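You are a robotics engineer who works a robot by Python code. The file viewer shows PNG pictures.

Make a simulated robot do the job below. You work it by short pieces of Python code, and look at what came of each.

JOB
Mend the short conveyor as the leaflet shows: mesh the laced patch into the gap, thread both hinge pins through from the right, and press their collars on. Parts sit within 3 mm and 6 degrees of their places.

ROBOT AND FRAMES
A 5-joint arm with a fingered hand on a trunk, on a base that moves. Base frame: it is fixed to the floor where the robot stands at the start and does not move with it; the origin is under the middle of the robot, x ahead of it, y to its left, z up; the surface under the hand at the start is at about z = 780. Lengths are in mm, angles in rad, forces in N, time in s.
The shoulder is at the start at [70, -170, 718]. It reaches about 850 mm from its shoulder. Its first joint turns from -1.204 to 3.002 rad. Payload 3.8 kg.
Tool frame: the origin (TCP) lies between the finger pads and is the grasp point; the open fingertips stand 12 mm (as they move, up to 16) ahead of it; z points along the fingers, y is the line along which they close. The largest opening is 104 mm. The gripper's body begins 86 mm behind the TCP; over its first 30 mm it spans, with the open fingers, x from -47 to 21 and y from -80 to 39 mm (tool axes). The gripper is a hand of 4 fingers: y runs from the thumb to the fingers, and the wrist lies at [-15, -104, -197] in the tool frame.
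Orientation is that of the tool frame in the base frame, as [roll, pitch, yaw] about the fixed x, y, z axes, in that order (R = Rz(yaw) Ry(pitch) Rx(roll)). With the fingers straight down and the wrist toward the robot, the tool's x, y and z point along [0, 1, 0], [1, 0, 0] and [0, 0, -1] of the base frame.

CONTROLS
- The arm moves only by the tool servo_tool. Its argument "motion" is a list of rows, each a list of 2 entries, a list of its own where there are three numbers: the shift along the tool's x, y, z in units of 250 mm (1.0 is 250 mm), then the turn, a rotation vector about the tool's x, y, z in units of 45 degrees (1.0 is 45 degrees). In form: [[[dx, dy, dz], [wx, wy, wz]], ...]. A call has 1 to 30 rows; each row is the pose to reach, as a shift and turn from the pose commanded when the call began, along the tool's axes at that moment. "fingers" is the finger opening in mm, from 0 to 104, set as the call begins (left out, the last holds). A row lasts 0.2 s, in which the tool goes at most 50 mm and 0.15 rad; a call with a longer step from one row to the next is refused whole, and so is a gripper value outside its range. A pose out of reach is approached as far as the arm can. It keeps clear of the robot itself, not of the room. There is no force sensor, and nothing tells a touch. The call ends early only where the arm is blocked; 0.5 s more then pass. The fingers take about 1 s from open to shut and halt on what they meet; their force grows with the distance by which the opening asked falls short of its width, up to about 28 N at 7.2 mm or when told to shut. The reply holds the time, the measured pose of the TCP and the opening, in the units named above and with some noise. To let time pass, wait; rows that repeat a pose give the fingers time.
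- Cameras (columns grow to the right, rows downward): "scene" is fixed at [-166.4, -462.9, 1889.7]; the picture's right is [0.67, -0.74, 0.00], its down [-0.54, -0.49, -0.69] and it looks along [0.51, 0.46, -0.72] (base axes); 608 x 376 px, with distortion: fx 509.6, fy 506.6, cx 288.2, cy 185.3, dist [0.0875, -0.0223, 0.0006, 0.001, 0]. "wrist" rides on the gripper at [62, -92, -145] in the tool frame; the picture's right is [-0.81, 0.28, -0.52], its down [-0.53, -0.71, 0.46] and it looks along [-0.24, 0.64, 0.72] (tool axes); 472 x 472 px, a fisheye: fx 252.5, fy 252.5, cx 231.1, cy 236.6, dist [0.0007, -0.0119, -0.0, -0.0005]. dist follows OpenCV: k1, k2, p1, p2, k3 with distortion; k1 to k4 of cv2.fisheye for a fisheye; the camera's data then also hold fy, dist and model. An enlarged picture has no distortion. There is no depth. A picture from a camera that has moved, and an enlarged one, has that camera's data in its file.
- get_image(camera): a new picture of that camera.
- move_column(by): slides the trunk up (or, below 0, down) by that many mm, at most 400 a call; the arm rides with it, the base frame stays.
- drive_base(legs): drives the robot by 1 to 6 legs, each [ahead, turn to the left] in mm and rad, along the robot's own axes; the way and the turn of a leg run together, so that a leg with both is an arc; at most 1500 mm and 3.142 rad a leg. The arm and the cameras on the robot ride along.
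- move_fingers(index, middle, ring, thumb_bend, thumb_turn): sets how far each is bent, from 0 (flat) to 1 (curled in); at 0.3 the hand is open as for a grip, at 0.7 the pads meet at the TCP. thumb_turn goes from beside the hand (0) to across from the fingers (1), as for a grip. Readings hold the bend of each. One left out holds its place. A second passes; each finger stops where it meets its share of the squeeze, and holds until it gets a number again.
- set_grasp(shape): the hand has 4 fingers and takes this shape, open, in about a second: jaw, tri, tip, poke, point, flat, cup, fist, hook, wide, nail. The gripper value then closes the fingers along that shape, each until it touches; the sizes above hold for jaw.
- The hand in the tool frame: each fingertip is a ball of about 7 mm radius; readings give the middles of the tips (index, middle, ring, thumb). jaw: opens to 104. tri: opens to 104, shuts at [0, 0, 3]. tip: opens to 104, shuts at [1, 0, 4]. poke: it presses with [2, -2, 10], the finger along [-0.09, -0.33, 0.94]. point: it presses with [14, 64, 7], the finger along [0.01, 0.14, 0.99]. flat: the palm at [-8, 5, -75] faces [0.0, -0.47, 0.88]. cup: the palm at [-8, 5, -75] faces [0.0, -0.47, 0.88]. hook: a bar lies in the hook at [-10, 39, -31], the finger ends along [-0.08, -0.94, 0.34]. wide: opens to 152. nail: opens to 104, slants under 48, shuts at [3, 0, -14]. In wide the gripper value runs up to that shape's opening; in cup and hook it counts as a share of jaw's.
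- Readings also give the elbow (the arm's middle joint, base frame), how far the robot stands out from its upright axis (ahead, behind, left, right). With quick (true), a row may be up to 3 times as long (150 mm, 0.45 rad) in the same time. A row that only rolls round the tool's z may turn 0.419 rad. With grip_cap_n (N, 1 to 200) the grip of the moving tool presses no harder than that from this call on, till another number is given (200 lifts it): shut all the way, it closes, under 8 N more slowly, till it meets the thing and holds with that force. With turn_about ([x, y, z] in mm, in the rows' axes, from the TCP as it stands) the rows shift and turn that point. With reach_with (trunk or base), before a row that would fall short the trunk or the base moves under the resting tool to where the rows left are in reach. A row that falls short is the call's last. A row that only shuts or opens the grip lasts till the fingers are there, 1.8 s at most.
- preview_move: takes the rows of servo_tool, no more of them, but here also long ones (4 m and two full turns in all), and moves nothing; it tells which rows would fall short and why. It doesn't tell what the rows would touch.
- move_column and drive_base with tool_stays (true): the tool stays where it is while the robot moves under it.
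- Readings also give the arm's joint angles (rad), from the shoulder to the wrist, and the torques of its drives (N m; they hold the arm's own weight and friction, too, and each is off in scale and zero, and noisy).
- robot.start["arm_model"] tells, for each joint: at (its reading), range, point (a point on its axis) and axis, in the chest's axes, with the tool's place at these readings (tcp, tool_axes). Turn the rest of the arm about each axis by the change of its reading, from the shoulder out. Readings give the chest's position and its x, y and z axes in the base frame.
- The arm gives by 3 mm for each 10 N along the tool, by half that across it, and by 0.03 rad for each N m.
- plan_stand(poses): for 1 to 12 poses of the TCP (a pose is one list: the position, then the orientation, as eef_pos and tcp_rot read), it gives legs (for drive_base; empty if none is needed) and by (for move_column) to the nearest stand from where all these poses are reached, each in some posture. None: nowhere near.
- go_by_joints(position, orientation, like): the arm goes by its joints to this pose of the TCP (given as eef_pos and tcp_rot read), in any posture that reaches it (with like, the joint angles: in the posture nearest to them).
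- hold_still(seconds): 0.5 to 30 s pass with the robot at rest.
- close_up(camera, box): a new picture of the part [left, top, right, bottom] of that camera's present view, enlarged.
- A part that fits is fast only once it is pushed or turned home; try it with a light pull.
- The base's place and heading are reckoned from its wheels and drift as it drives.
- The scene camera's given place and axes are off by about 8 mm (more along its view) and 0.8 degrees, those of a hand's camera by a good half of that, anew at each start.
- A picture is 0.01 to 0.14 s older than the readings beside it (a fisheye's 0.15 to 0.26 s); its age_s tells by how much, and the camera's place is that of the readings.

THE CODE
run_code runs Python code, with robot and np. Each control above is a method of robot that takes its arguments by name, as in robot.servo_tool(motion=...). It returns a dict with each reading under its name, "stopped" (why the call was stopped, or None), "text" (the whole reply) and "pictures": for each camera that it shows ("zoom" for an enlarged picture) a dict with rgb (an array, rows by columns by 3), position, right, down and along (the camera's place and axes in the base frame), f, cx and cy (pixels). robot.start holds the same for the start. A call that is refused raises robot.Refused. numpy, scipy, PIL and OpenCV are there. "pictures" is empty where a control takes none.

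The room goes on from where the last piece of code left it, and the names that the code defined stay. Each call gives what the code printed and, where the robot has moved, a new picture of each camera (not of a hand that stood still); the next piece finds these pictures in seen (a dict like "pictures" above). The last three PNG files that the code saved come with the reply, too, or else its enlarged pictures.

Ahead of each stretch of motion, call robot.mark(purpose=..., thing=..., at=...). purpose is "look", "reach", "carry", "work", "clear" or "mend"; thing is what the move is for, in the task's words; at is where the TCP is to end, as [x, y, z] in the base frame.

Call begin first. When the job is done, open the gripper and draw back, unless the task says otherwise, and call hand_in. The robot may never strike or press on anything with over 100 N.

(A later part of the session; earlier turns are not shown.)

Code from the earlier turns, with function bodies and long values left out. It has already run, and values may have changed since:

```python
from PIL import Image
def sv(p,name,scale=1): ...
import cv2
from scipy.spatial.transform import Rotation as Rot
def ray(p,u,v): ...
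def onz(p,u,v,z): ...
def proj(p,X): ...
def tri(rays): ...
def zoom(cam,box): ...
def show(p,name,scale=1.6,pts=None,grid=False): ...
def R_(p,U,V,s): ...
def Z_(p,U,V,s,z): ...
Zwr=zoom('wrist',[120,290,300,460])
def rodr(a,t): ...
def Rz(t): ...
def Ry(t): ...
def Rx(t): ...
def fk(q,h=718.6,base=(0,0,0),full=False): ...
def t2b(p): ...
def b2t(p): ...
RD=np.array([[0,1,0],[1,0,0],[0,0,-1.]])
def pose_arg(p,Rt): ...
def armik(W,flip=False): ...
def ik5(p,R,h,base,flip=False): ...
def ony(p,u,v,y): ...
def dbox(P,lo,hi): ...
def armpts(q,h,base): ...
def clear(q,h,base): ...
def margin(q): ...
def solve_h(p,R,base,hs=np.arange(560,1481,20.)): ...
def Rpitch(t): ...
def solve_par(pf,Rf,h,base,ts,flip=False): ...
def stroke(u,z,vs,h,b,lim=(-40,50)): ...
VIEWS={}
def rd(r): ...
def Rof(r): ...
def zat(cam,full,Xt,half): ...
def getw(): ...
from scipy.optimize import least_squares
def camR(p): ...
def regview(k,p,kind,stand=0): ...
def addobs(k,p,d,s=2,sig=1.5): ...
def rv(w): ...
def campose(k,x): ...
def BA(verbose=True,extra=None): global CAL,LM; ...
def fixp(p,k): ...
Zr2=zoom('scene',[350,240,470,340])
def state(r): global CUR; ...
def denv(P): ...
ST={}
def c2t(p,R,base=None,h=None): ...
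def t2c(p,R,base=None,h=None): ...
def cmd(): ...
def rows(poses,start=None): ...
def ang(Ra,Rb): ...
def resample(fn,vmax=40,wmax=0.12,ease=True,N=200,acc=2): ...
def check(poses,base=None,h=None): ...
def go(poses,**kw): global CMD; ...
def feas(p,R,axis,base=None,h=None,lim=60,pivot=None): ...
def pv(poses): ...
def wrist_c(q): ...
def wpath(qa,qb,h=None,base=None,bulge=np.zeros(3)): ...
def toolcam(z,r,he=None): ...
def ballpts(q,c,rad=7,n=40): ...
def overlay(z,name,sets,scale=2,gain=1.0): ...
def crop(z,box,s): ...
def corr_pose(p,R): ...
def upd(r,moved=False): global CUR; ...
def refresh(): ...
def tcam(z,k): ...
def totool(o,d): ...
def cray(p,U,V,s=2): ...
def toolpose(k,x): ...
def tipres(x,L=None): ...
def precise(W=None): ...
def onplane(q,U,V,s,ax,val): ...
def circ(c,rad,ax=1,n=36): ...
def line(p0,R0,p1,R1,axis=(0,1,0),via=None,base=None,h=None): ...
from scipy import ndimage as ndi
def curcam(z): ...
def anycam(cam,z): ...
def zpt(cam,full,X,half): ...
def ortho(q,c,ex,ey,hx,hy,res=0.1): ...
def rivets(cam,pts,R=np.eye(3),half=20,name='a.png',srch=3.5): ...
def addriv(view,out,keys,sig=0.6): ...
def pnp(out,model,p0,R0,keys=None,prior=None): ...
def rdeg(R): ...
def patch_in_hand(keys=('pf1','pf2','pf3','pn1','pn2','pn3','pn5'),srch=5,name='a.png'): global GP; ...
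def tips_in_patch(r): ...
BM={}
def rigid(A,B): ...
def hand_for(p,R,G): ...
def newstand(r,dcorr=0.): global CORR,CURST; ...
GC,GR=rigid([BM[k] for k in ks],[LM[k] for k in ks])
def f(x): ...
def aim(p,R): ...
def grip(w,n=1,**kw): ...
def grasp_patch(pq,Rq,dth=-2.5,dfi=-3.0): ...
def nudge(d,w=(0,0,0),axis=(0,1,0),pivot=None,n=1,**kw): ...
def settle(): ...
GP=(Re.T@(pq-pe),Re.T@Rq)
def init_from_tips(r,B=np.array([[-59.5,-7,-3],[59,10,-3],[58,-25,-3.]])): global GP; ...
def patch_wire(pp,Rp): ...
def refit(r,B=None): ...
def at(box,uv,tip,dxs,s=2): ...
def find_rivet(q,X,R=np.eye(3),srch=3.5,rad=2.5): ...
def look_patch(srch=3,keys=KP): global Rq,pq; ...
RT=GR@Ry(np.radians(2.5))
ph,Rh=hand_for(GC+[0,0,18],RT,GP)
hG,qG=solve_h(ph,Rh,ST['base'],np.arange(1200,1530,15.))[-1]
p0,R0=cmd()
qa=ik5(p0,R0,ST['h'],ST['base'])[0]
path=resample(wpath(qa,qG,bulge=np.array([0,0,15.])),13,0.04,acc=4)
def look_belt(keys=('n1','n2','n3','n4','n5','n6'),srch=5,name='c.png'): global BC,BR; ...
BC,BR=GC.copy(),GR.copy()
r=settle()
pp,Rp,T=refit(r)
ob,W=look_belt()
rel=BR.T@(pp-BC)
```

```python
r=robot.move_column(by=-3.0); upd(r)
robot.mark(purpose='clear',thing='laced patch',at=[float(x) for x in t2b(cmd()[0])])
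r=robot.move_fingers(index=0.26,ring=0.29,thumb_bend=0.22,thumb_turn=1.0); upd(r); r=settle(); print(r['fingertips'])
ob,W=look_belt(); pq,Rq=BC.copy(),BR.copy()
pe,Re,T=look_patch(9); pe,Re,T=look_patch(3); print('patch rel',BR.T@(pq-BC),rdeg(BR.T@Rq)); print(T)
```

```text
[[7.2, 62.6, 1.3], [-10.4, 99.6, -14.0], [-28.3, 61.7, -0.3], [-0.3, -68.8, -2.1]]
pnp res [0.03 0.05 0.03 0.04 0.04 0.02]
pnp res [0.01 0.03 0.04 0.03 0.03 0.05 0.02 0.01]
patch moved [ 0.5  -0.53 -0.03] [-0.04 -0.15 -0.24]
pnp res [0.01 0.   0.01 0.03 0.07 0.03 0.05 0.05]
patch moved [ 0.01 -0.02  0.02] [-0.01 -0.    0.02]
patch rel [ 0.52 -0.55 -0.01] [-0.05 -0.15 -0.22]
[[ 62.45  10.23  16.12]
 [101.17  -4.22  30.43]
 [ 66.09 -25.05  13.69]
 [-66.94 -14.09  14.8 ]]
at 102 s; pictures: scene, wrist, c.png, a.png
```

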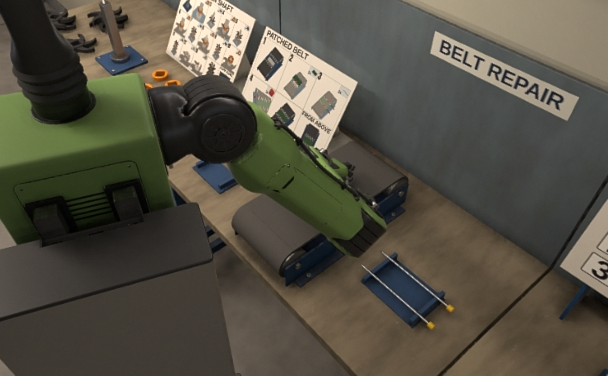

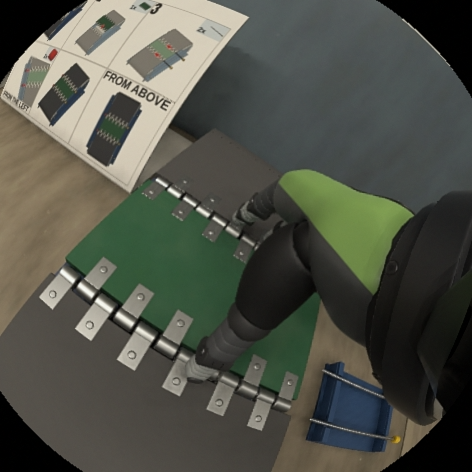

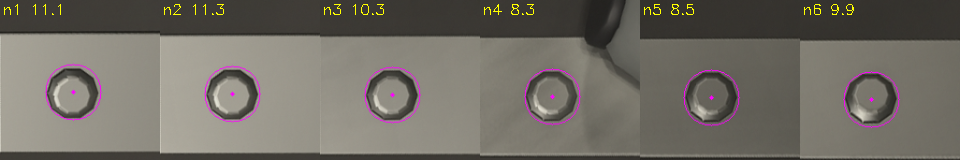

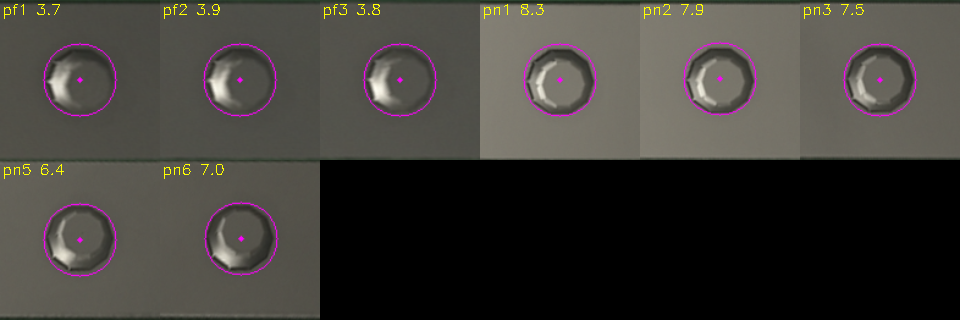

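```python
print({k:LM[k] for k in ('tipN','headN','tipF','headF','rackpost','col1','col2')})
z=tcam(Zwr,'w0'); zp=LM['tipN'][2]
# pin outline overlay in the stored close view
def pinwire(tip,d,r=2.4,L=215,hr=8,hl=16):
    d=np.array(d)/np.linalg.norm(d); a=np.cross(d,[0,0,1]);a/=np.linalg.norm(a);b=np.cross(d,a); P=[tip]
    for s_,rr in ((7,r),(60,r),(120,r),(L-5,r),(L,hr),(L+hl,hr)): P+=[tip-d*s_+rr*(a*np.cos(t)+b*np.sin(t)) for t in np.linspace(0,2*np.pi,24 if rr>3 else 12,endpoint=False)]
    return np.array(P)
Pw=pinwire(LM['tipN'],LM['tipN']-LM['headN'])
for nm,box in (('a.png',(315,255,395,335)),('b.png',(95,110,175,190))):
    zz=crop(z,box,1); overlay(zz,nm,[(zz,Pw,(255,0,255))],scale=9,gain=1.3)
def stroke(u,z,vs,h,b,lim=(-35,35)):
    o=[]
    for v in vs:
        s=[(t,q) for t,q in solve_par(lambda t:np.array([u,v,z]),Rpitch,h,b,np.radians(np.arange(lim[0],lim[1]+1,5.))) if margin(q)>0.05 and clear(q,h,b)>0]
        if not s: return None
        o.append(s[0])
    return o
for up,ui in ((536,522),(606,642)):
  for be in (35,40,45,50,55,60,65):
    b=(ST['base'][0],ST['base'][1],np.radians(be)); L=[]
    for h in (1300,1340,1380,1420,1460):
        o1=stroke(up,808,(-150,),h,b); o2=stroke(ui,891,(-65,0,65),h,b)
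        L.append((h,None if not o1 else (round(np.degrees(o1[0][0])),round(float(margin(o1[0][1])),2)),None if not o2 else ([round(np.degrees(t)) for t,q in o2],round(float(min(margin(q) for t,q in o2)),2))))
    print(up,be,L)
```

```text
{'tipN': array([537.14,  -9.7 , 804.13]), 'headN': array([ 536.12, -232.83,  803.86]), 'tipF': array([606.93, -10.14, 804.25]), 'headF': array([ 606.07, -233.26,  803.88]), 'rackpost': array([ 630.56, -190.5 ,  805.34]), 'col1': array([548.32, 708.07, 793.64]), 'col2': array([876.89, 268.54, 794.79])}
536 35 [(1300, (6, 0.59), ([8, 0, -13], 0.2)), (1340, (5, 0.68), ([5, -3, -15], 0.32)), (1380, (3, 0.75), ([2, -5, -16], 0.43)), (1420, (2, 0.82), ([0, -7, -18], 0.55)), (1460, (1, 0.9), ([-2, -9, -19], 0.58))]
536 40 [(1300, (4, 0.45), ([8, 3, -7], 0.26)), (1340, (3, 0.55), ([5, 0, -9], 0.37)), (1380, (2, 0.64), ([3, -2, -11], 0.5)), (1420, (1, 0.73), ([0, -5, -13], 0.61)), (1460, (0, 0.82), ([-2, -7, -14], 0.66))]
536 45 [(1300, (0, 0.23), ([7, 6, -2], 0.24)), (1340, (1, 0.41), ([5, 2, -4], 0.36)), (1380, (0, 0.53), ([2, 0, -6], 0.48)), (1420, (-1, 0.63), ([0, -3, -9], 0.62)), (1460, (-1, 0.74), ([-2, -5, -11], 0.71))]
536 50 [(1300, None, None), (1340, (-2, 0.25), ([3, 4, -1], 0.27)), (1380, (-2, 0.4), ([2, 1, -3], 0.42)), (1420, (-2, 0.53), ([0, -2, -6], 0.51)), (1460, (-3, 0.65), ([-2, -4, -8], 0.6))]
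536 55 [(1300, None, None), (1340, (-7, 0.05), None), (1380, (-4, 0.28), ([0, 2, -1], 0.21)), (1420, (-4, 0.42), ([-1, -1, -4], 0.37)), (1460, (-4, 0.56), ([-3, -3, -6], 0.48))]
536 60 [(1300, None, None), (1340, None, None), (1380, (-7, 0.15), None), (1420, (-6, 0.32), ([-3, -1, -2], 0.21)), (1460, (-6, 0.47), ([-4, -3, -4], 0.35))]
536 65 [(1300, None, None), (1340, None, None), (1380, None, None), (1420, (-8, 0.23), None), (1460, (-7, 0.39), ([-5, -3, -3], 0.23))]
606 35 [(1300, (11, 0.78), ([15, 8, -4], 0.5)), (1340, (10, 0.86), ([12, 5, -6], 0.6)), (1380, (8, 0.93), ([10, 2, -8], 0.68)), (1420, (7, 0.96), ([7, 0, -10], 0.66)), (1460, (5, 0.9), ([5, -2, -12], 0.65))]
606 40 [(1300, (10, 0.64), ([16, 11, 2], 0.57)), (1340, (8, 0.73), ([13, 8, 0], 0.66)), (1380, (7, 0.82), ([10, 5, -3], 0.76)), (1420, (6, 0.91), ([8, 3, -5], 0.76)), (1460, (4, 0.96), ([6, 1, -7], 0.73))]
606 45 [(1300, (7, 0.46), ([15, 13, 7], 0.58)), (1340, (6, 0.59), ([13, 10, 4], 0.69)), (1380, (5, 0.7), ([10, 7, 1], 0.81)), (1420, (4, 0.81), ([8, 5, -1], 0.86)), (1460, (3, 0.93), ([6, 2, -3], 0.82))]
606 50 [(1300, (2, 0.19), None), (1340, (4, 0.43), ([12, 12, 7], 0.56)), (1380, (4, 0.57), ([10, 9, 5], 0.68)), (1420, (3, 0.7), ([8, 6, 2], 0.77)), (1460, (2, 0.83), ([6, 4, 0], 0.86))]
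606 55 [(1300, None, None), (1340, (1, 0.25), None), (1380, (2, 0.44), ([9, 9, 7], 0.48)), (1420, (1, 0.59), ([7, 7, 4], 0.61)), (1460, (1, 0.74), ([5, 4, 2], 0.73))]
606 60 [(1300, None, None), (1340, (-4, 0.05), None), (1380, (-1, 0.31), ([6, 9, 9], 0.22)), (1420, (0, 0.48), ([6, 7, 6], 0.45)), (1460, (0, 0.64), ([5, 5, 3], 0.59))]
606 65 [(1300, None, None), (1340, None, None), (1380, (-4, 0.18), None), (1420, (-2, 0.38), ([4, 7, 7], 0.26)), (1460, (-2, 0.56), ([3, 5, 4], 0.45))]
at 102 s; pictures: a.png, b.png
```

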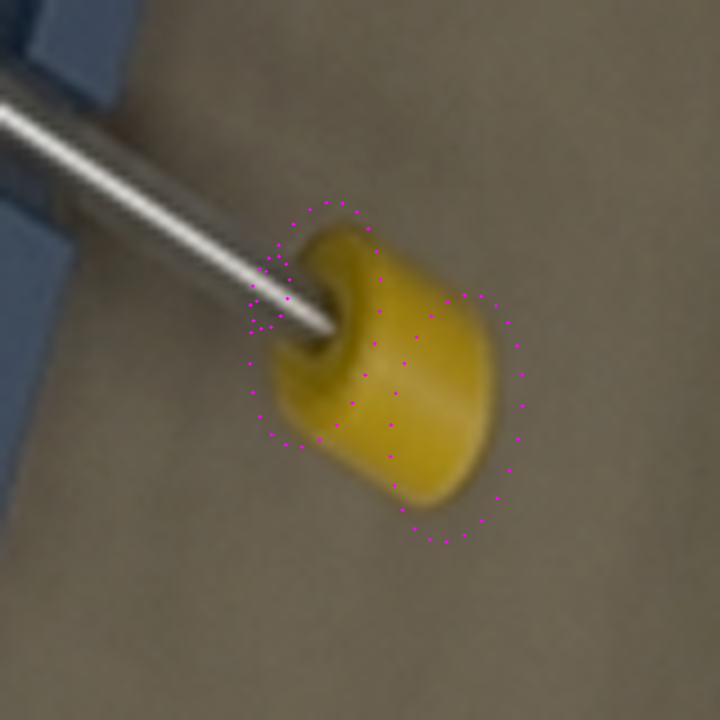

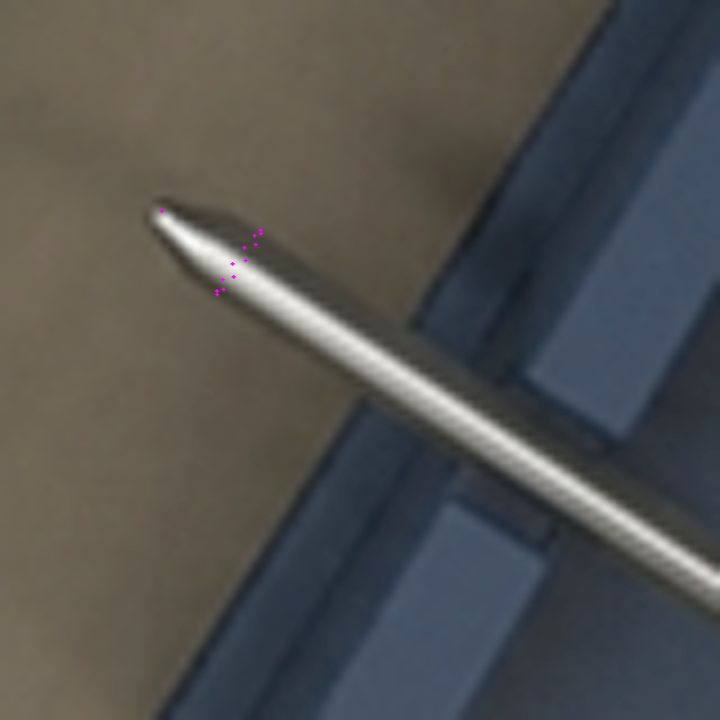

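```python
p0,R0=cmd(); robot.mark(purpose='clear',thing='laced patch',at=[float(x) for x in t2b(p0+[0,-15,50])])
path=resample(line(p0,R0,p0+[0,-15,50],R0,via=p0+[0,0,35]),25,0.1,N=20); check(path); r=go(path)
PIN=np.array([536.5,-150,804.0])
robot.mark(purpose='reach',thing='near hinge pin',at=[float(x) for x in t2b(PIN)])
turn=np.radians(55)-ST['base'][2]
r=robot.drive_base(legs=[[0,float(turn/0.985)]]); newstand(r,-0.0125*turn); print(r['stopped'],np.degrees(ST['base'][2]))
r=robot.set_grasp(shape='tri'); upd(r); print(r['fingertips'])
p0,R0=cmd(); print(p0)
RP=Rz(np.radians(-0.2))@RD
tgt=PIN+[0,0,45]
path=resample(line(p0,R0,tgt,RP,via=[tgt[0]+10,tgt[1]+20,945]),40,0.12,N=40); check(path); print(np.array([p for p,R in path]))
r=go(path,fingers=36); r=settle(); print(r['fingertips'],r['bend'])
```

```text
rows 5 max res 0.0000 min margin 0.75 min clear 81
t 103.6 at [583.68 166.14 952.2 ] err [0.51 3.33 0.85] rot err [ 0.19 -0.15 -0.14] gap 117.5
None 54.724579761814915
[[8.7, 54.7, 4.1], [-9.1, 60.8, 4.4], [-25.3, -8.0, -49.7], [0.1, -60.6, 0.8]]
[604.83  18.51 951.35]
rows 8 max res 0.0000 min margin 0.31 min clear 141
[[ 601.13    9.09  950.85]
 [ 592.16  -13.68  948.74]
 [ 578.02  -49.4   942.15]
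 [ 564.27  -83.8   930.1 ]
 [ 551.67 -114.81  910.28]
 [ 541.77 -138.39  881.1 ]
 [ 537.67 -147.57  858.75]
 [ 536.5  -150.    849.  ]]
t 108.2 at [ 535.1  -147.04  848.  ] err [-1.35  3.09 -1.  ] rot err [ 0.41  0.05 -0.26] gap 35.4
[[8.5, 25.0, 4.0], [-8.7, 24.9, 4.3], [-24.6, -7.3, -54.3], [0.1, -25.3, 3.1]] [0.56, 0.56, 0.95, 0.57, 1.0]
at 109 s; pictures: scene, wrist
```

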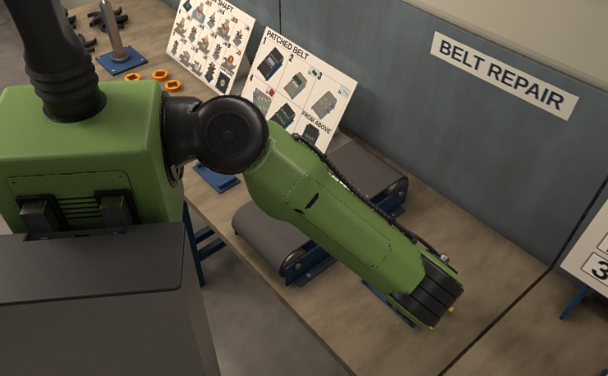

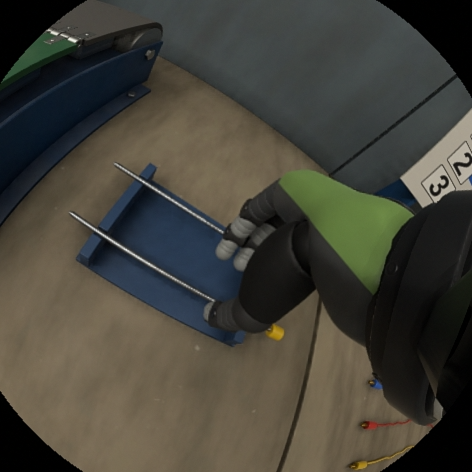

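```python
def pinwire(tip,d,r=2.5,L=216.5,hr=7.1,hl=14,st=(7,40,80,120)):
    d=np.array(d)/np.linalg.norm(d); a=np.cross(d,[0,0,1]);a/=np.linalg.norm(a);b=np.cross(d,a); P=[tip]
    for s_,rr in [(x,r) for x in st]+[(L,r),(L,hr),(L+hl,hr)]: P+=[tip-d*s_+rr*(a*np.cos(t)+b*np.sin(t)) for t in np.linspace(0,2*np.pi,30 if rr>3 else 14,endpoint=False)]
    return np.array(P)
def montage(items,name,cols=2,size=472,gain=1.4):
    tiles=[]
    for z,sets in items:
        im=z['rgb'].copy(); im=(255*(im/255.)**(1/gain)).astype(np.uint8); im=np.ascontiguousarray(im)
        for q,P,col in sets:
            for u,v in proj(q,P):
                if abs(u)<5e3 and abs(v)<5e3: cv2.circle(im,(int(round(u*8)),int(round(v*8))),6,col,-1,cv2.LINE_AA,3)
        tiles.append(im)
    while len(tiles)%cols: tiles.append(np.zeros_like(tiles[0]))
    Image.fromarray(np.vstack([np.hstack(tiles[i:i+cols]) for i in range(0,len(tiles),cols)])).save(name)
W=getw()['pictures']['wrist']
PZ={k:zpt('wrist',W,LM[k],14) for k in ('tipN','tipF','headN','speck')}
dN=LM['tipN']-LM['headN']; dF=LM['tipF']-LM['headF']
montage([(z,[(curcam(z),np.vstack([pinwire(LM['tipN'],dN),pinwire(LM['tipF'],dF),LM['speck']]),(255,0,255))]) for z in PZ.values()],'a.png')
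```

```text
at 109 s; pictures: a.png
```

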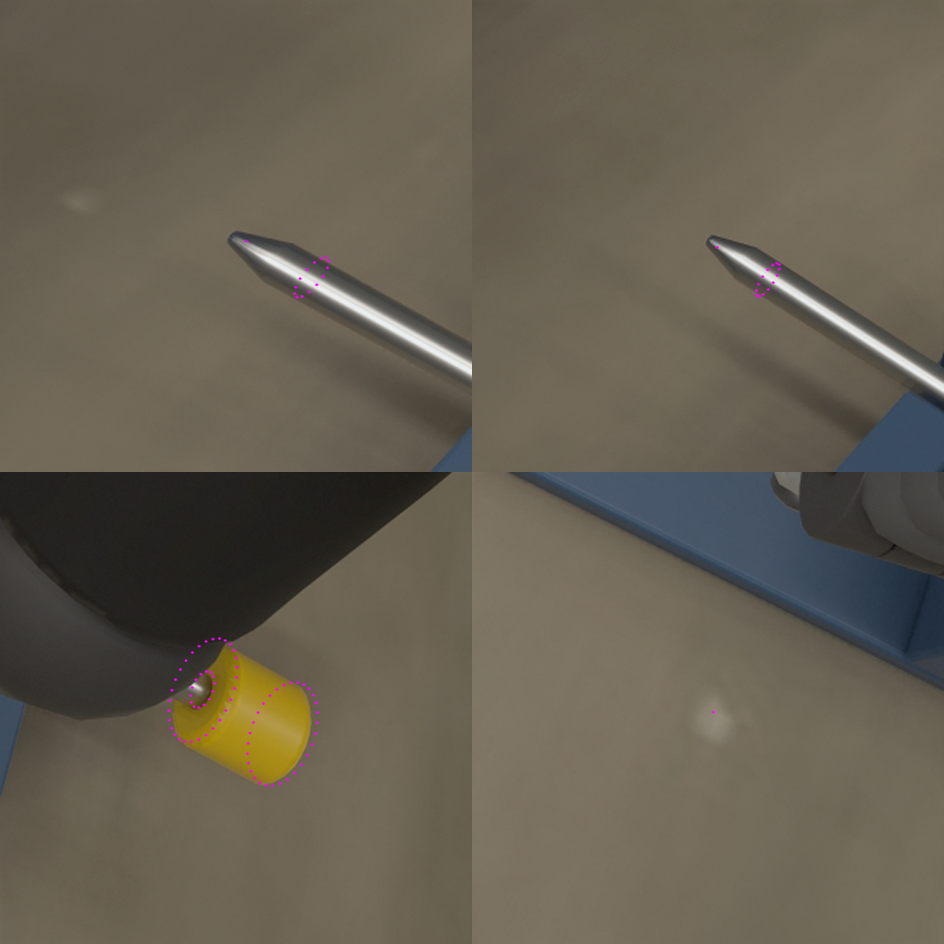

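```python
def tool_for(point,pt_tool,R,axis,**kw):
    """reachable pose near R whose tool point pt_tool lies at point, turning about axis through point"""
    f=feas(np.array(point,float)-R@np.array(pt_tool,float),R,axis,pivot=point,**kw); return f[0],f[1]
def offs():
    pe,Re=precise(); p0,R0=cmd(); return pe,Re,p0,R0
def ptpath(pt_tool,A,B,Ra,Rb,axis,via=None):
    w=Rot.from_matrix(Ra.T@Rb).as_rotvec(); A=np.array(A,float);B=np.array(B,float)
    def fn(s):
        P=A+(B-A)*s if via is None else (1-s)**2*A+2*s*(1-s)*np.array(via)+s*s*B
        return tool_for(P,pt_tool,Ra@rv(w*s),axis)
    return fn
def move_pt(pt_tool,target,Rtarget,axis,vmax=20,wmax=.08,via=None,acc=2,dry=False,**kw):
    """bring the true tool point to target (true orientation Rtarget, free about axis), relative to the present true pose"""
    pe,Re,p0,R0=offs(); pt_tool=np.array(pt_tool,float)
    A=p0+R0@pt_tool; dlt=A-(pe+Re@pt_tool); Rb=(R0@Re.T)@Rtarget
    path=resample(ptpath(pt_tool,A,np.array(target)+dlt,R0,Rb,axis,None if via is None else np.array(via)+dlt),vmax,wmax,N=30,acc=acc); check(path)
    print('end tilt',rdeg(path[-1][1]@RD.T))
    return path if dry else go(path,**kw)
PT=np.array([0,-0.4,3.6]); dN=dN/np.linalg.norm(dN); tipN=LM['tipN']+dN*1.5
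gp=tipN-dN*142; print(gp)
yawN=np.arctan2(-dN[0],dN[1]); print(np.degrees(yawN))
r=move_pt(PT,gp,Rz(yawN)@RD,dN,vmax=14); r=settle()
W=getw()['pictures']['wrist']; pe,Re=precise(W); print(Re.T@(gp-pe),Re.T@dN)
PZ={k:zpt('wrist',W,X,14) for k,X in (('tipN',tipN),('tipF',LM['tipF']),('headN',LM['headN']),('mid',gp+dN*25))}
montage([(z,[(curcam(z),np.vstack([pinwire(tipN,dN,L=218,st=(6,100,110,120,130)),pinwire(LM['tipF']+dN*1.5,dF,L=218,st=(6,))]),(255,0,255))]) for z in PZ.values()],'a.png')
```

```text
[ 536.5  -150.2   803.96]
-0.2636730271571332
rows 6 max res 0.0000 min margin 0.43 min clear 100
end tilt [-0.36  3.96  0.11]
t 110.2 at [ 538.31 -149.13  807.5 ] err [ 0.96  3.15 -0.29] rot err [ 0.3  -0.03 -0.02] gap 35.3
[-1.17 -2.59  3.29] [ 1.  0. -0.]
at 111 s; pictures: scene, wrist, a.png
```

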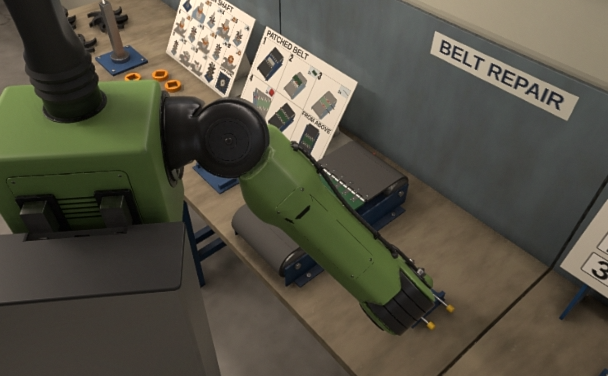

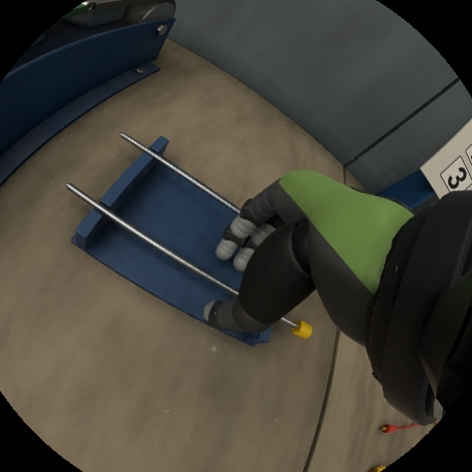

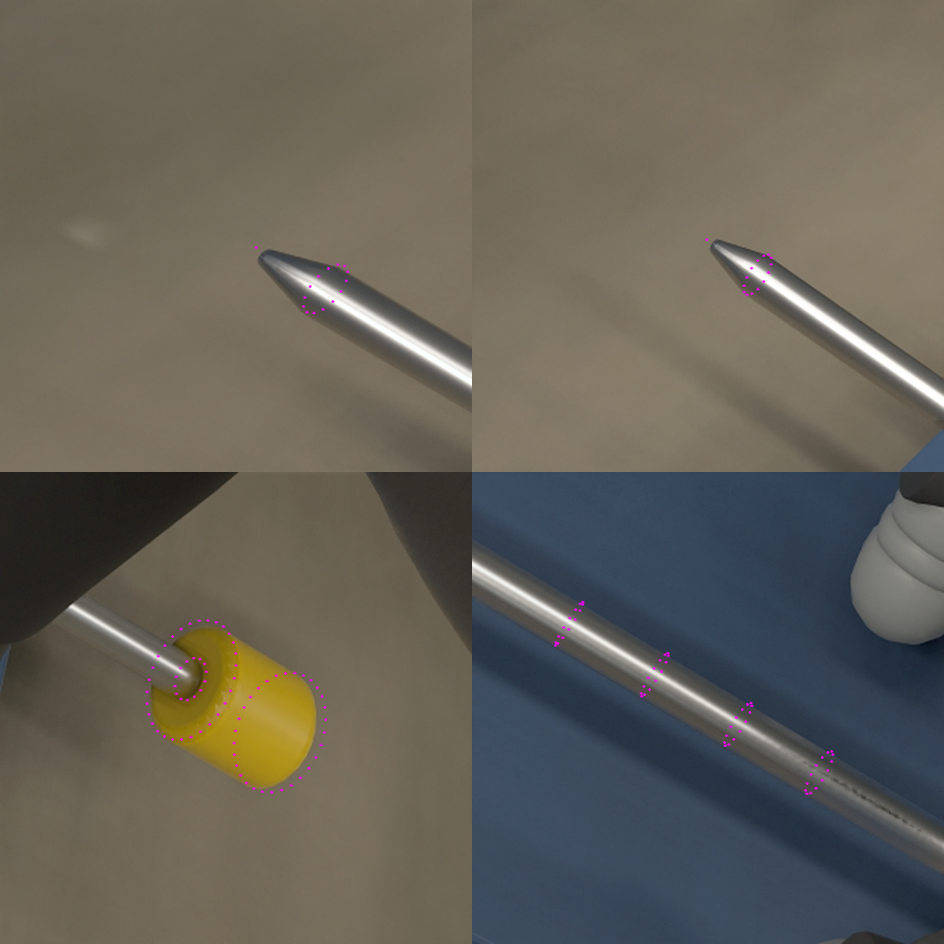

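```python
r=grip(0,2,grip_cap_n=14); r=settle(); print(r['fingertips'],r['finger_gap'])
W=getw()['pictures']['wrist']; pe,Re=precise(W); print(Re.T@(gp-pe),Re.T@dN)
PZ={k:zpt('wrist',W,X,h_) for k,X,h_ in (('tipN',tipN,14),('g',gp+dN*8,28),('headN',LM['headN'],14),('mid',gp+dN*25,14))}
montage([(z,[(curcam(z),np.vstack([pinwire(tipN,dN,L=218,st=(6,100,110,120,130))]),(255,0,255))]) for z in PZ.values()],'a.png')
```

```text
t 113.0 gap 3.4 tri [[7.8, 6.4, 3.7], [-10.4, 6.1, 2.8], [-25.1, -6.6, -62.2], [-0.1, -7.9, 2.0]] [0.7, 0.71, 0.99, 0.68, 1.0] None
[[7.8, 6.4, 3.7], [-10.4, 6.1, 2.8], [-25.7, -5.3, -65.1], [-0.1, -7.9, 2.0]] 3.4
[-1.12 -2.82  3.31] [ 1.  0. -0.]
at 114 s; pictures: scene, wrist, a.png
```

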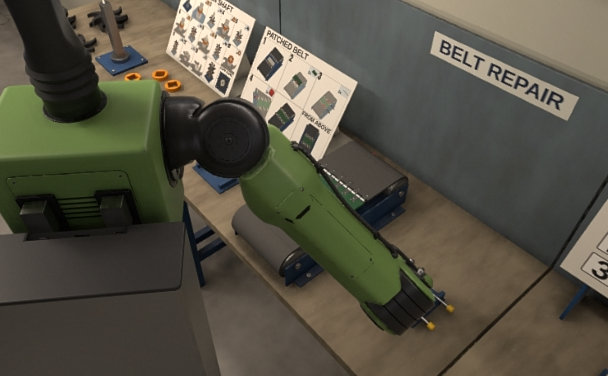

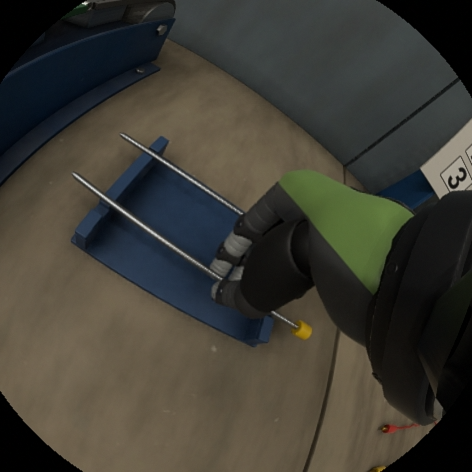

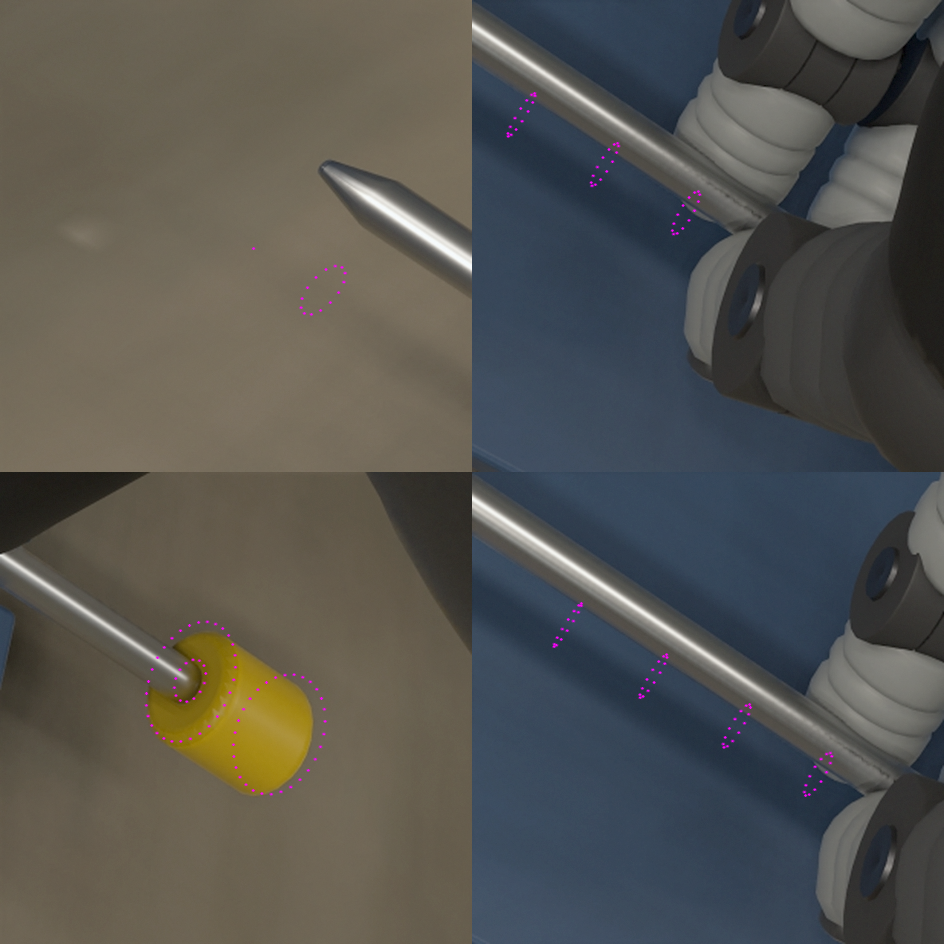

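```python
HN=BC+BR@[-60,0,0]; HD=BR[:,1]; print(HN,HD)
ENT=BC+BR@[-60,-94.2,0]
robot.mark(purpose='carry',thing='near hinge pin',at=[float(x) for x in t2b(ENT-HD*160)])
p0,R0=cmd()
path=resample(ptpath(PT,p0+R0@PT,p0+R0@PT+[-8,20,84],R0,R0,dN,via=p0+R0@PT+[0,0,55]),14,0.05,N=30); check(path)
r=go(path); r=settle(); print(r['fingertips'],r['finger_gap'])
W=getw()['pictures']['wrist']; show(W,'a.png',2); show(zoom('scene',[290,180,460,330]),'b.png',2)
```

```text
[520.02 187.13 887.58] [0. 1. 0.]
rows 9 max res 0.0000 min margin 0.29 min clear 103
t 115.8 at [ 530.75 -129.66  891.7 ] err [ 1.38  2.62 -0.09] rot err [ 0.24 -0.18 -0.02] gap 3.6
[[8.2, 5.6, 3.7], [-10.4, 6.1, 2.8], [-24.7, -3.9, -65.8], [-1.5, -9.3, 2.3]] 3.6
at 116 s; pictures: scene, wrist, a.png, b.png
```

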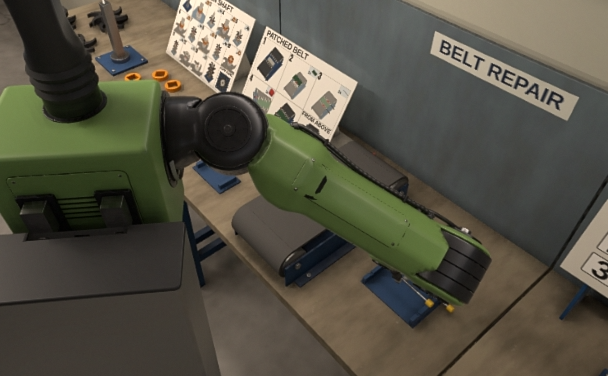

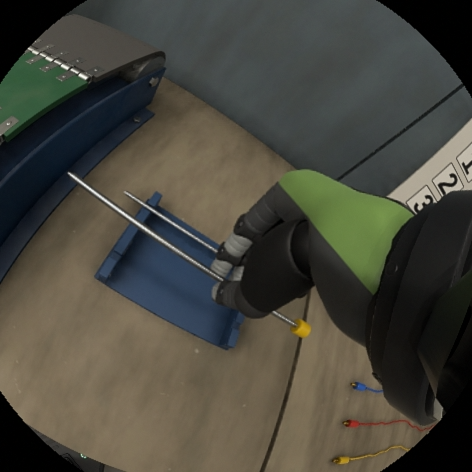

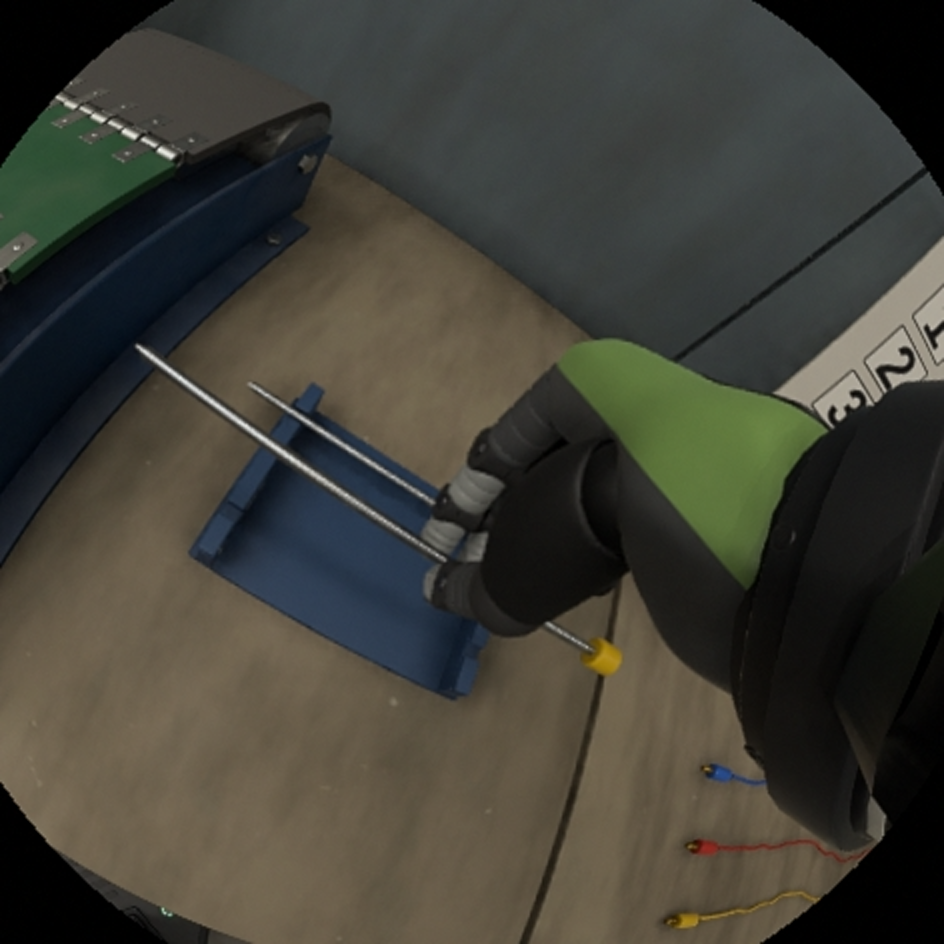

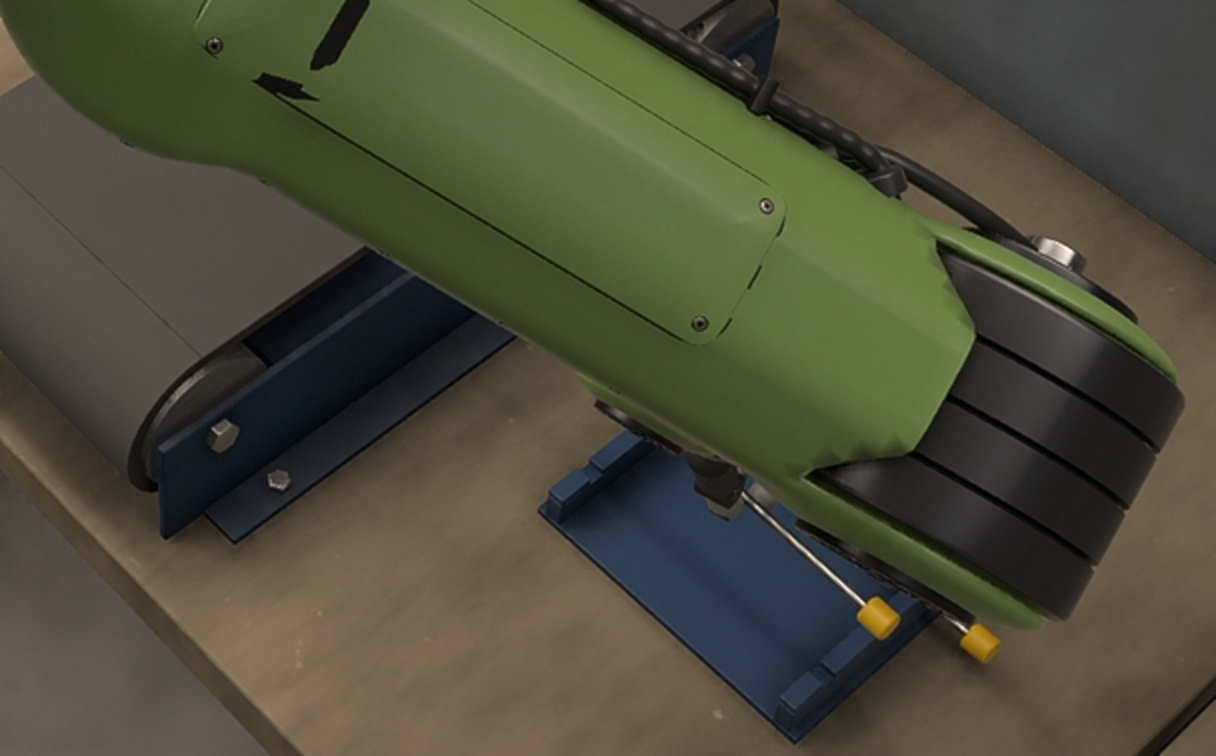

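```python
PL=217.0
def yellow_support(z,nd=36):
    im=cv2.resize(z['rgb'],None,fx=2,fy=2,interpolation=cv2.INTER_CUBIC).astype(float)
    y=(im[...,0]+im[...,1])/2-im[...,2]; y=ndi.gaussian_filter(y/(im.mean(2)+25),1.0)
    return y
def colmask(z,c_uv,kind='y'):
    im=ndi.gaussian_filter(z['rgb'].astype(float),(0.7,0.7,0))
    y=((im[...,0]+im[...,1])/2-im[...,2]) if kind=='y' else (im[...,0]-(im[...,1]+im[...,2])/2)
    y=cv2.resize(y,None,fx=3,fy=3,interpolation=cv2.INTER_CUBIC); hi=np.percentile(y,99.7); bg=np.median(y)
    m=y>bg+0.33*(hi-bg); lab,n=ndi.label(m); cs=np.array(ndi.center_of_mass(m,lab,range(1,n+1)))[:,::-1]; sz=ndi.sum(m,lab,range(1,n+1))
    d=np.linalg.norm((cs+.5)/3-.5-c_uv,axis=1)+1e4*(sz<0.2*sz.max()); k=d.argmin()+1
    pts=np.argwhere(lab==k)[:,::-1].astype(np.float32); return (cv2.convexHull(pts)[:,0]+.5)/3-.5
def basis(d):
    a=np.cross(d,[0,0,1.]) if abs(d[2])<.9 else np.cross(d,[1.,0,0]);a/=np.linalg.norm(a);return a,np.cross(d,a)
TT=np.linspace(0,2*np.pi,48,endpoint=False)
def revolve(o,d,prof):
    a,b=basis(d); c=np.outer(np.cos(TT),a)+np.outer(np.sin(TT),b); return np.vstack([o+d*s_+rr*c for s_,rr in prof])
HEAD=lambda hr=7.0,hl=14.0,c=1.0:[(0,hr-c),(-c,hr),(-hl+c,hr),(-hl,hr-c)]
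DIRS=np.stack([np.cos(TT),np.sin(TT)],1)
def shaft_edges(q,tip,d,s0,s1,W_=7):
    """silhouette offsets (mm, in the plane through the axis facing the camera) between stations s0..s1 behind the tip"""
    c=tip-d*(s0+s1)/2; v=c-q['position']; e=np.cross(d,v); e/=np.linalg.norm(e)
    im=ortho(q,c,e,d,W_,(s1-s0)/2,0.05).astype(float).mean(0); x=np.arange(im.shape[0])*0.05-W_
    g=np.linalg.norm(ndi.gaussian_filter1d(np.log(im+10),2.0,axis=0,order=1),axis=1); ch=np.log(im+10); ch=ch-ch.mean(1,keepdims=True); gc=np.linalg.norm(ndi.gaussian_filter1d(ch,2.0,axis=0,order=1),axis=1)
    return x,im,g,gc,c,e
def show_profiles(q_list,tip,d,name):
    import matplotlib; matplotlib.use('Agg'); import matplotlib.pyplot as plt
pe,Re=precise(W)
Zt=zoom('wrist',[55,160,83,188]); Zh=zoom('wrist',[284,312,318,346]); Zsh=zoom('scene',[395,280,445,315])
montage([(Zt,[]),(Zh,[])],'a.png'); show(Zsh,'b.png',1.5)
```

```text
at 116 s; pictures: a.png, b.png
```

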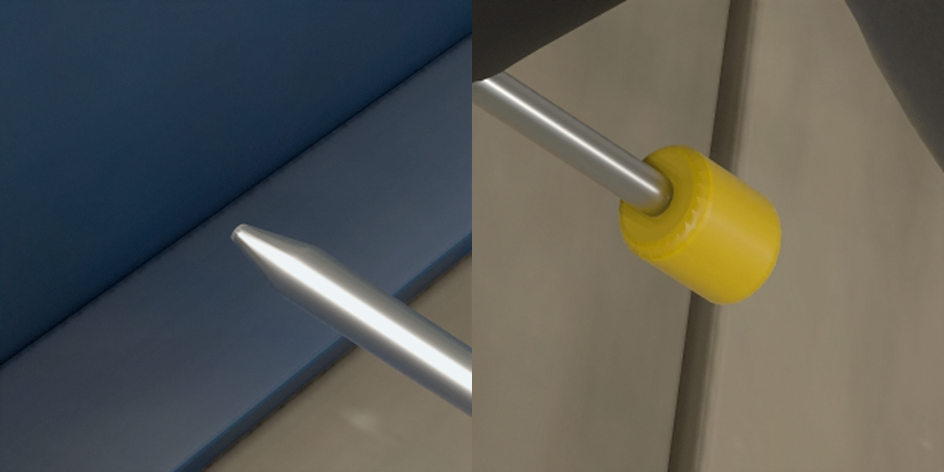

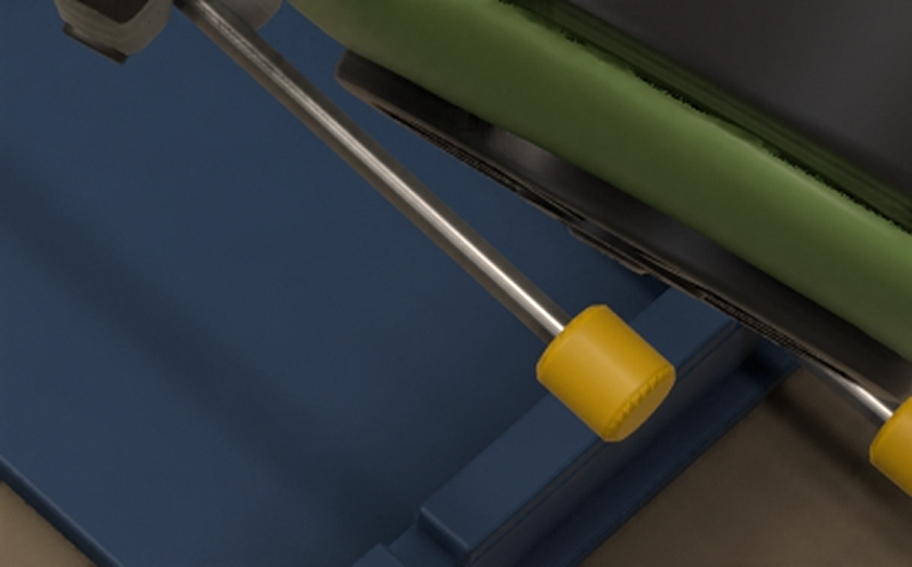

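```python
def supp(P): return (P@DIRS.T).max(0)
def headres(q,hull,base,d,prof): return (supp(proj(q,revolve(base,d,prof)))-supp(hull))*np.linalg.norm((base-q['position'])@q['along'])/q['f']
# head size from rack views
for nm,q,c,d in (('scene N',tcam(Zr2,'s'),LM['headN'],dN),('scene F',tcam(Zr2,'s'),LM['headF'],dN),('w0 N',tcam(Zwr,'w0'),LM['headN'],dN),('w0 F',tcam(Zwr,'w0'),LM['headF'],dN),('w3 F',tcam(VIEWS['w3']['z'][1],'w3'),LM['headF'],dN),('w near',None,None,None)):
    if q is None: continue
    hull=colmask(q,proj(q,c)[0]); v=c-q['position']; v/=np.linalg.norm(v); a,b=basis(v)
    s=least_squares(lambda x:headres(q,hull,c+d*x[3]/2+a*x[0]+b*x[1],d,HEAD(x[2],x[3])),[0,0,7,14]); print(nm,s.x,np.abs(s.fun).max())
def fit_pin(Zt,tipuv,Zh,Zsh=None,init=None,tips=None,hr=7.0,hl=14.0,verbose=True):
    pe,Re=precise(Zt); qt=curcam(Zt); qh=curcam(Zh)
    t0,d0=init; a,b=basis(d0); hull=colmask(qh,proj(qh,t0-d0*(PL+7))[0]); o_,dr=ray(qt,*tipuv)
    if Zsh is not None: qs=tcam(Zsh,'s'); hs=colmask(qs,proj(qs,t0-d0*(PL+7))[0])
    def un(x): d=d0+a*x[3]*.01+b*x[4]*.01; return t0+x[:3],d/np.linalg.norm(d)
    def f(x):
        t,d=un(x); v=t-o_; L=PL+x[5]; o=[(v-dr*(v@dr))/0.1,headres(qh,hull,t-d*L,d,HEAD(hr+x[6],hl+2*x[6]))/0.35,[x[5]/0.5,x[6]/0.05],x[7:10]/0.8]
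        if Zsh is not None: o.append(headres(qs,hs,t-d*L+x[7:10],d,HEAD(hr,hl))/0.8)
        if tips is not None:
            T=pe+np.array(tips)@Re.T; ds=[np.linalg.norm(np.cross(c-t,d)) for c in T[[0,1,3]]]; o.append([((ds[0]+ds[1])/2-(ds[2]-1.1))/1.5,(ds[0]-ds[1])/1.2])
        return np.concatenate(o)
    s=least_squares(f,np.zeros(10)); t,d=un(s.x); C=np.linalg.inv(s.jac.T@s.jac)
    tt=Re.T@(t-pe); dt=Re.T@d
    if verbose: print('tip(tool)',tt,'dir deg y,z',np.degrees(dt[1:]),'at grip',tt-dt*tt[0]/dt[0],'sd tip',np.sqrt(np.diag(C))[:3],'nuis',s.x[5:],'cost',round(s.cost,1))
    return tt,dt
init=(pe+Re@[141,3,-8],Re@np.array([1,.02,-.05])/1.0014)
fit_pin(Zt,(236,232),Zh,None,init); fit_pin(Zt,(236,232),Zh,Zsh,init); PG=fit_pin(Zt,(236,232),Zh,Zsh,init,r['fingertips'])
tip=pe+Re@PG[0]; d=Re@PG[1]
import matplotlib; matplotlib.use('Agg'); import matplotlib.pyplot as plt
def widths(tip,d,sts,name='b.png'):
    W=getw()['pictures']['wrist']; fig,ax=plt.subplots(len(sts),1,figsize=(9,2*len(sts)))
    for a_,s_ in zip(ax,sts):
        z=zpt('wrist',W,tip-d*s_,14); x,im,g,gc,c,e=shaft_edges(curcam(z),tip,d,s_-4,s_+4)
        gg=g+2*gc; L=(x>-3.2)&(x<-1.9); R=(x>1.9)&(x<3.2)
        def pk(m):
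            i=np.where(m)[0][gg[m].argmax()]; den=gg[i-1]-2*gg[i]+gg[i+1]; return x[i]+0.05*(0.5*(gg[i-1]-gg[i+1])/den if den<0 else 0)
        l,r_=pk(L),pk(R); print(s_,'edges %.2f %.2f width %.3f centre %.2f'%(l,r_,r_-l,(l+r_)/2)); a_.plot(x,im/255); a_.plot(x,gg/gg.max(),'k'); a_.set_title(str(s_),fontsize=8)
    fig.tight_layout(); fig.savefig(name,dpi=80); plt.close(fig)
widths(tip,d,(14,35,60,90,115,205))
```

```text
scene N [-0.51 -0.09  6.82 13.97] 0.13308731704459803
scene F [-0.65 -0.18  6.8  13.85] 0.19013273046189422
w0 N [-0.14  0.12  7.21 14.09] 0.7047734579872259
w0 F [-0.35  0.12  7.37 13.86] 0.5767078248680692
w3 F [ 0.74  0.07  7.35 14.72] 0.2866086362115012
tip(tool) [136.74  -3.12 -11.82] dir deg y,z [-0.71 -5.1 ] at grip [ 0.   -1.41  0.4 ] sd tip [1.72 1.59 2.99] nuis [ 0. -0.  0.  0.  0.] cost 2.3
tip(tool) [137.01  -2.8  -11.34] dir deg y,z [-0.6  -4.93] at grip [ 0.   -1.35  0.48] sd tip [1.   0.92 1.75] nuis [ 0.03 -0.01  0.55 -0.07  0.32] cost 3.0
tip(tool) [137.23  -2.53 -10.93] dir deg y,z [-0.52 -4.8 ] at grip [ 0.   -1.27  0.6 ] sd tip [0.92 0.85 1.6 ] nuis [ 0.13 -0.01  0.56 -0.16  0.3 ] cost 3.2
Traceback (most recent call last):
  File "code93", line 27, in <module>
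    import matplotlib; matplotlib.use('Agg'); import matplotlib.pyplot as plt
    ^^^^^^^^^^^^^^^^^
ModuleNotFoundError: No module named 'matplotlib'
at 116 s; pictures: none, as the robot has not moved
```

```python
def widths(tip,d,sts,name='b.png',half=4):
    W=getw()['pictures']['wrist']; tiles=[];out=[]
    for s_ in sts:
        z=zpt('wrist',W,tip-d*s_,14); q=curcam(z); x,im,g,gc,c,e=shaft_edges(q,tip,d,s_-half,s_+half)
        gg=gc+0.15*g; L=(x>-3.1)&(x<-2.0); R=(x>2.0)&(x<3.1)
        def pk(m):
            i=np.where(m)[0][gg[m].argmax()]; den=gg[i-1]-2*gg[i]+gg[i+1]; return x[i]+0.05*(0.5*(gg[i-1]-gg[i+1])/den if den<0 else 0)
        l,r_=pk(L),pk(R); print(s_,'edges %.2f %.2f width %.3f centre %.2f'%(l,r_,r_-l,(l+r_)/2)); out.append((s_,l,r_))
        t=np.ascontiguousarray(np.repeat(np.repeat((255*(im/255)**.7).astype(np.uint8)[None],60,0),3,1))
        for xx in (l,r_): cv2.line(t,(int((xx+7)/.05*3+1),0),(int((xx+7)/.05*3+1),20),(255,0,255),1)
        tiles.append(t)
    Image.fromarray(np.vstack(tiles)).save(name); return out
o=widths(tip,d,(12,35,60,90,115,205))
print('far pin in rack'); o=widths(LM['tipF']+dN*1,dF/np.linalg.norm(dF),(50,70,90),name='c.png')
```

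```text
12 edges -2.24 2.27 width 4.504 centre 0.01
35 edges -2.51 2.23 width 4.745 centre -0.14
60 edges -2.58 2.37 width 4.950 centre -0.11
90 edges -2.57 2.39 width 4.964 centre -0.09
115 edges -2.57 2.42 width 4.984 centre -0.07
205 edges -2.52 2.46 width 4.971 centre -0.03
far pin in rack
50 edges -2.50 1.68 width 4.179 centre -0.41
70 edges -2.45 2.15 width 4.600 centre -0.15
90 edges -2.43 2.18 width 4.605 centre -0.12
at 116 s; pictures: b.png, c.png
```

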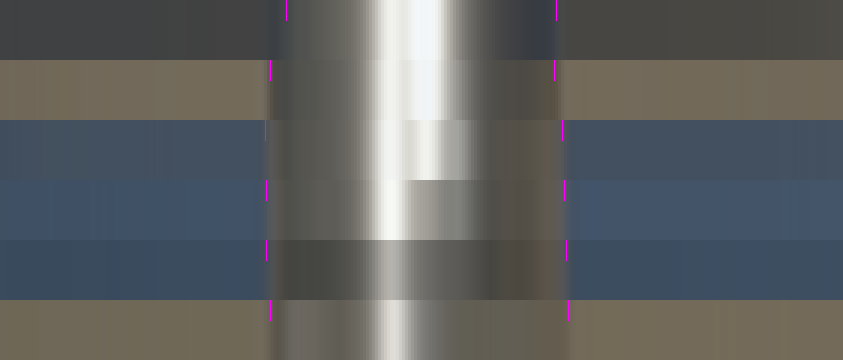

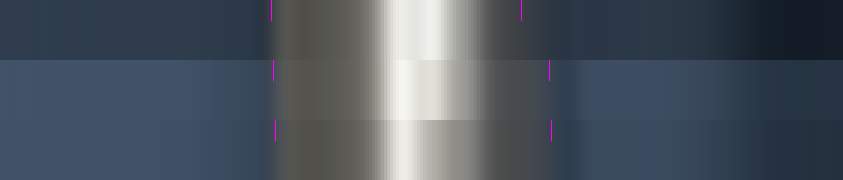

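```python
def R_for_pin(dt,HD,R0=RD):
    v=R0@dt; ax=np.cross(v,HD); return rv(ax/np.linalg.norm(ax)*np.arccos(np.clip(v@HD,-1,1)))@R0
Rh=R_for_pin(PG[1],HD)
for s_ in (-10,30,70,120):
    p_,R_2=tool_for(ENT+HD*s_,PG[0],Rh,HD); q_,_=ik5(p_,R_2,ST['h'],ST['base']); print(s_,p_,rdeg(R_2@RD.T),q_,round(margin(q_),2))
r=move_pt(PG[0],ENT-HD*10,Rh,HD,vmax=13,wmax=.04); r=settle(); print(r['fingertips'])
W=getw()['pictures']['wrist']; Zt=zoom('wrist',[55,160,83,188]); Zh=zoom('wrist',[284,312,318,346]); Ze=zoom('wrist',[25,130,105,210])
montage([(Zt,[]),(Zh,[])],'b.png'); show(Ze,'a.png',2); show(zoom('scene',[290,180,460,330]),'c.png',1.5)
```

```text
-10 [520.17 -54.75 887.69] [-4.71  3.18 -0.66] [-0.59  0.74  1.77 -1.02  1.41] 0.57
30 [520.37 -14.75 887.74] [-4.71  4.21 -0.62] [-0.47  0.65  1.76 -1.11  1.29] 0.69
70 [520.58  25.25 887.77] [-4.71  6.02 -0.54] [-0.34  0.57  1.73 -1.2   1.19] 0.78
120 [520.84  75.25 887.78] [-4.71  9.3  -0.4 ] [-0.19  0.47  1.67 -1.29  1.07] 0.72
rows 8 max res 0.0000 min margin 0.31 min clear 131
end tilt [-4.95  3.27 -0.5 ]
t 118.3 at [521.1  -55.59 886.  ] err [ 1.77  3.02 -0.59] rot err [ 0.61 -0.07 -0.05] gap 2.7
[[7.9, 2.8, 3.4], [-9.8, 2.9, 1.7], [-24.7, -3.9, -65.8], [-0.3, -2.8, -0.3]]
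at 119 s; pictures: scene, wrist, b.png, a.png, c.png
```

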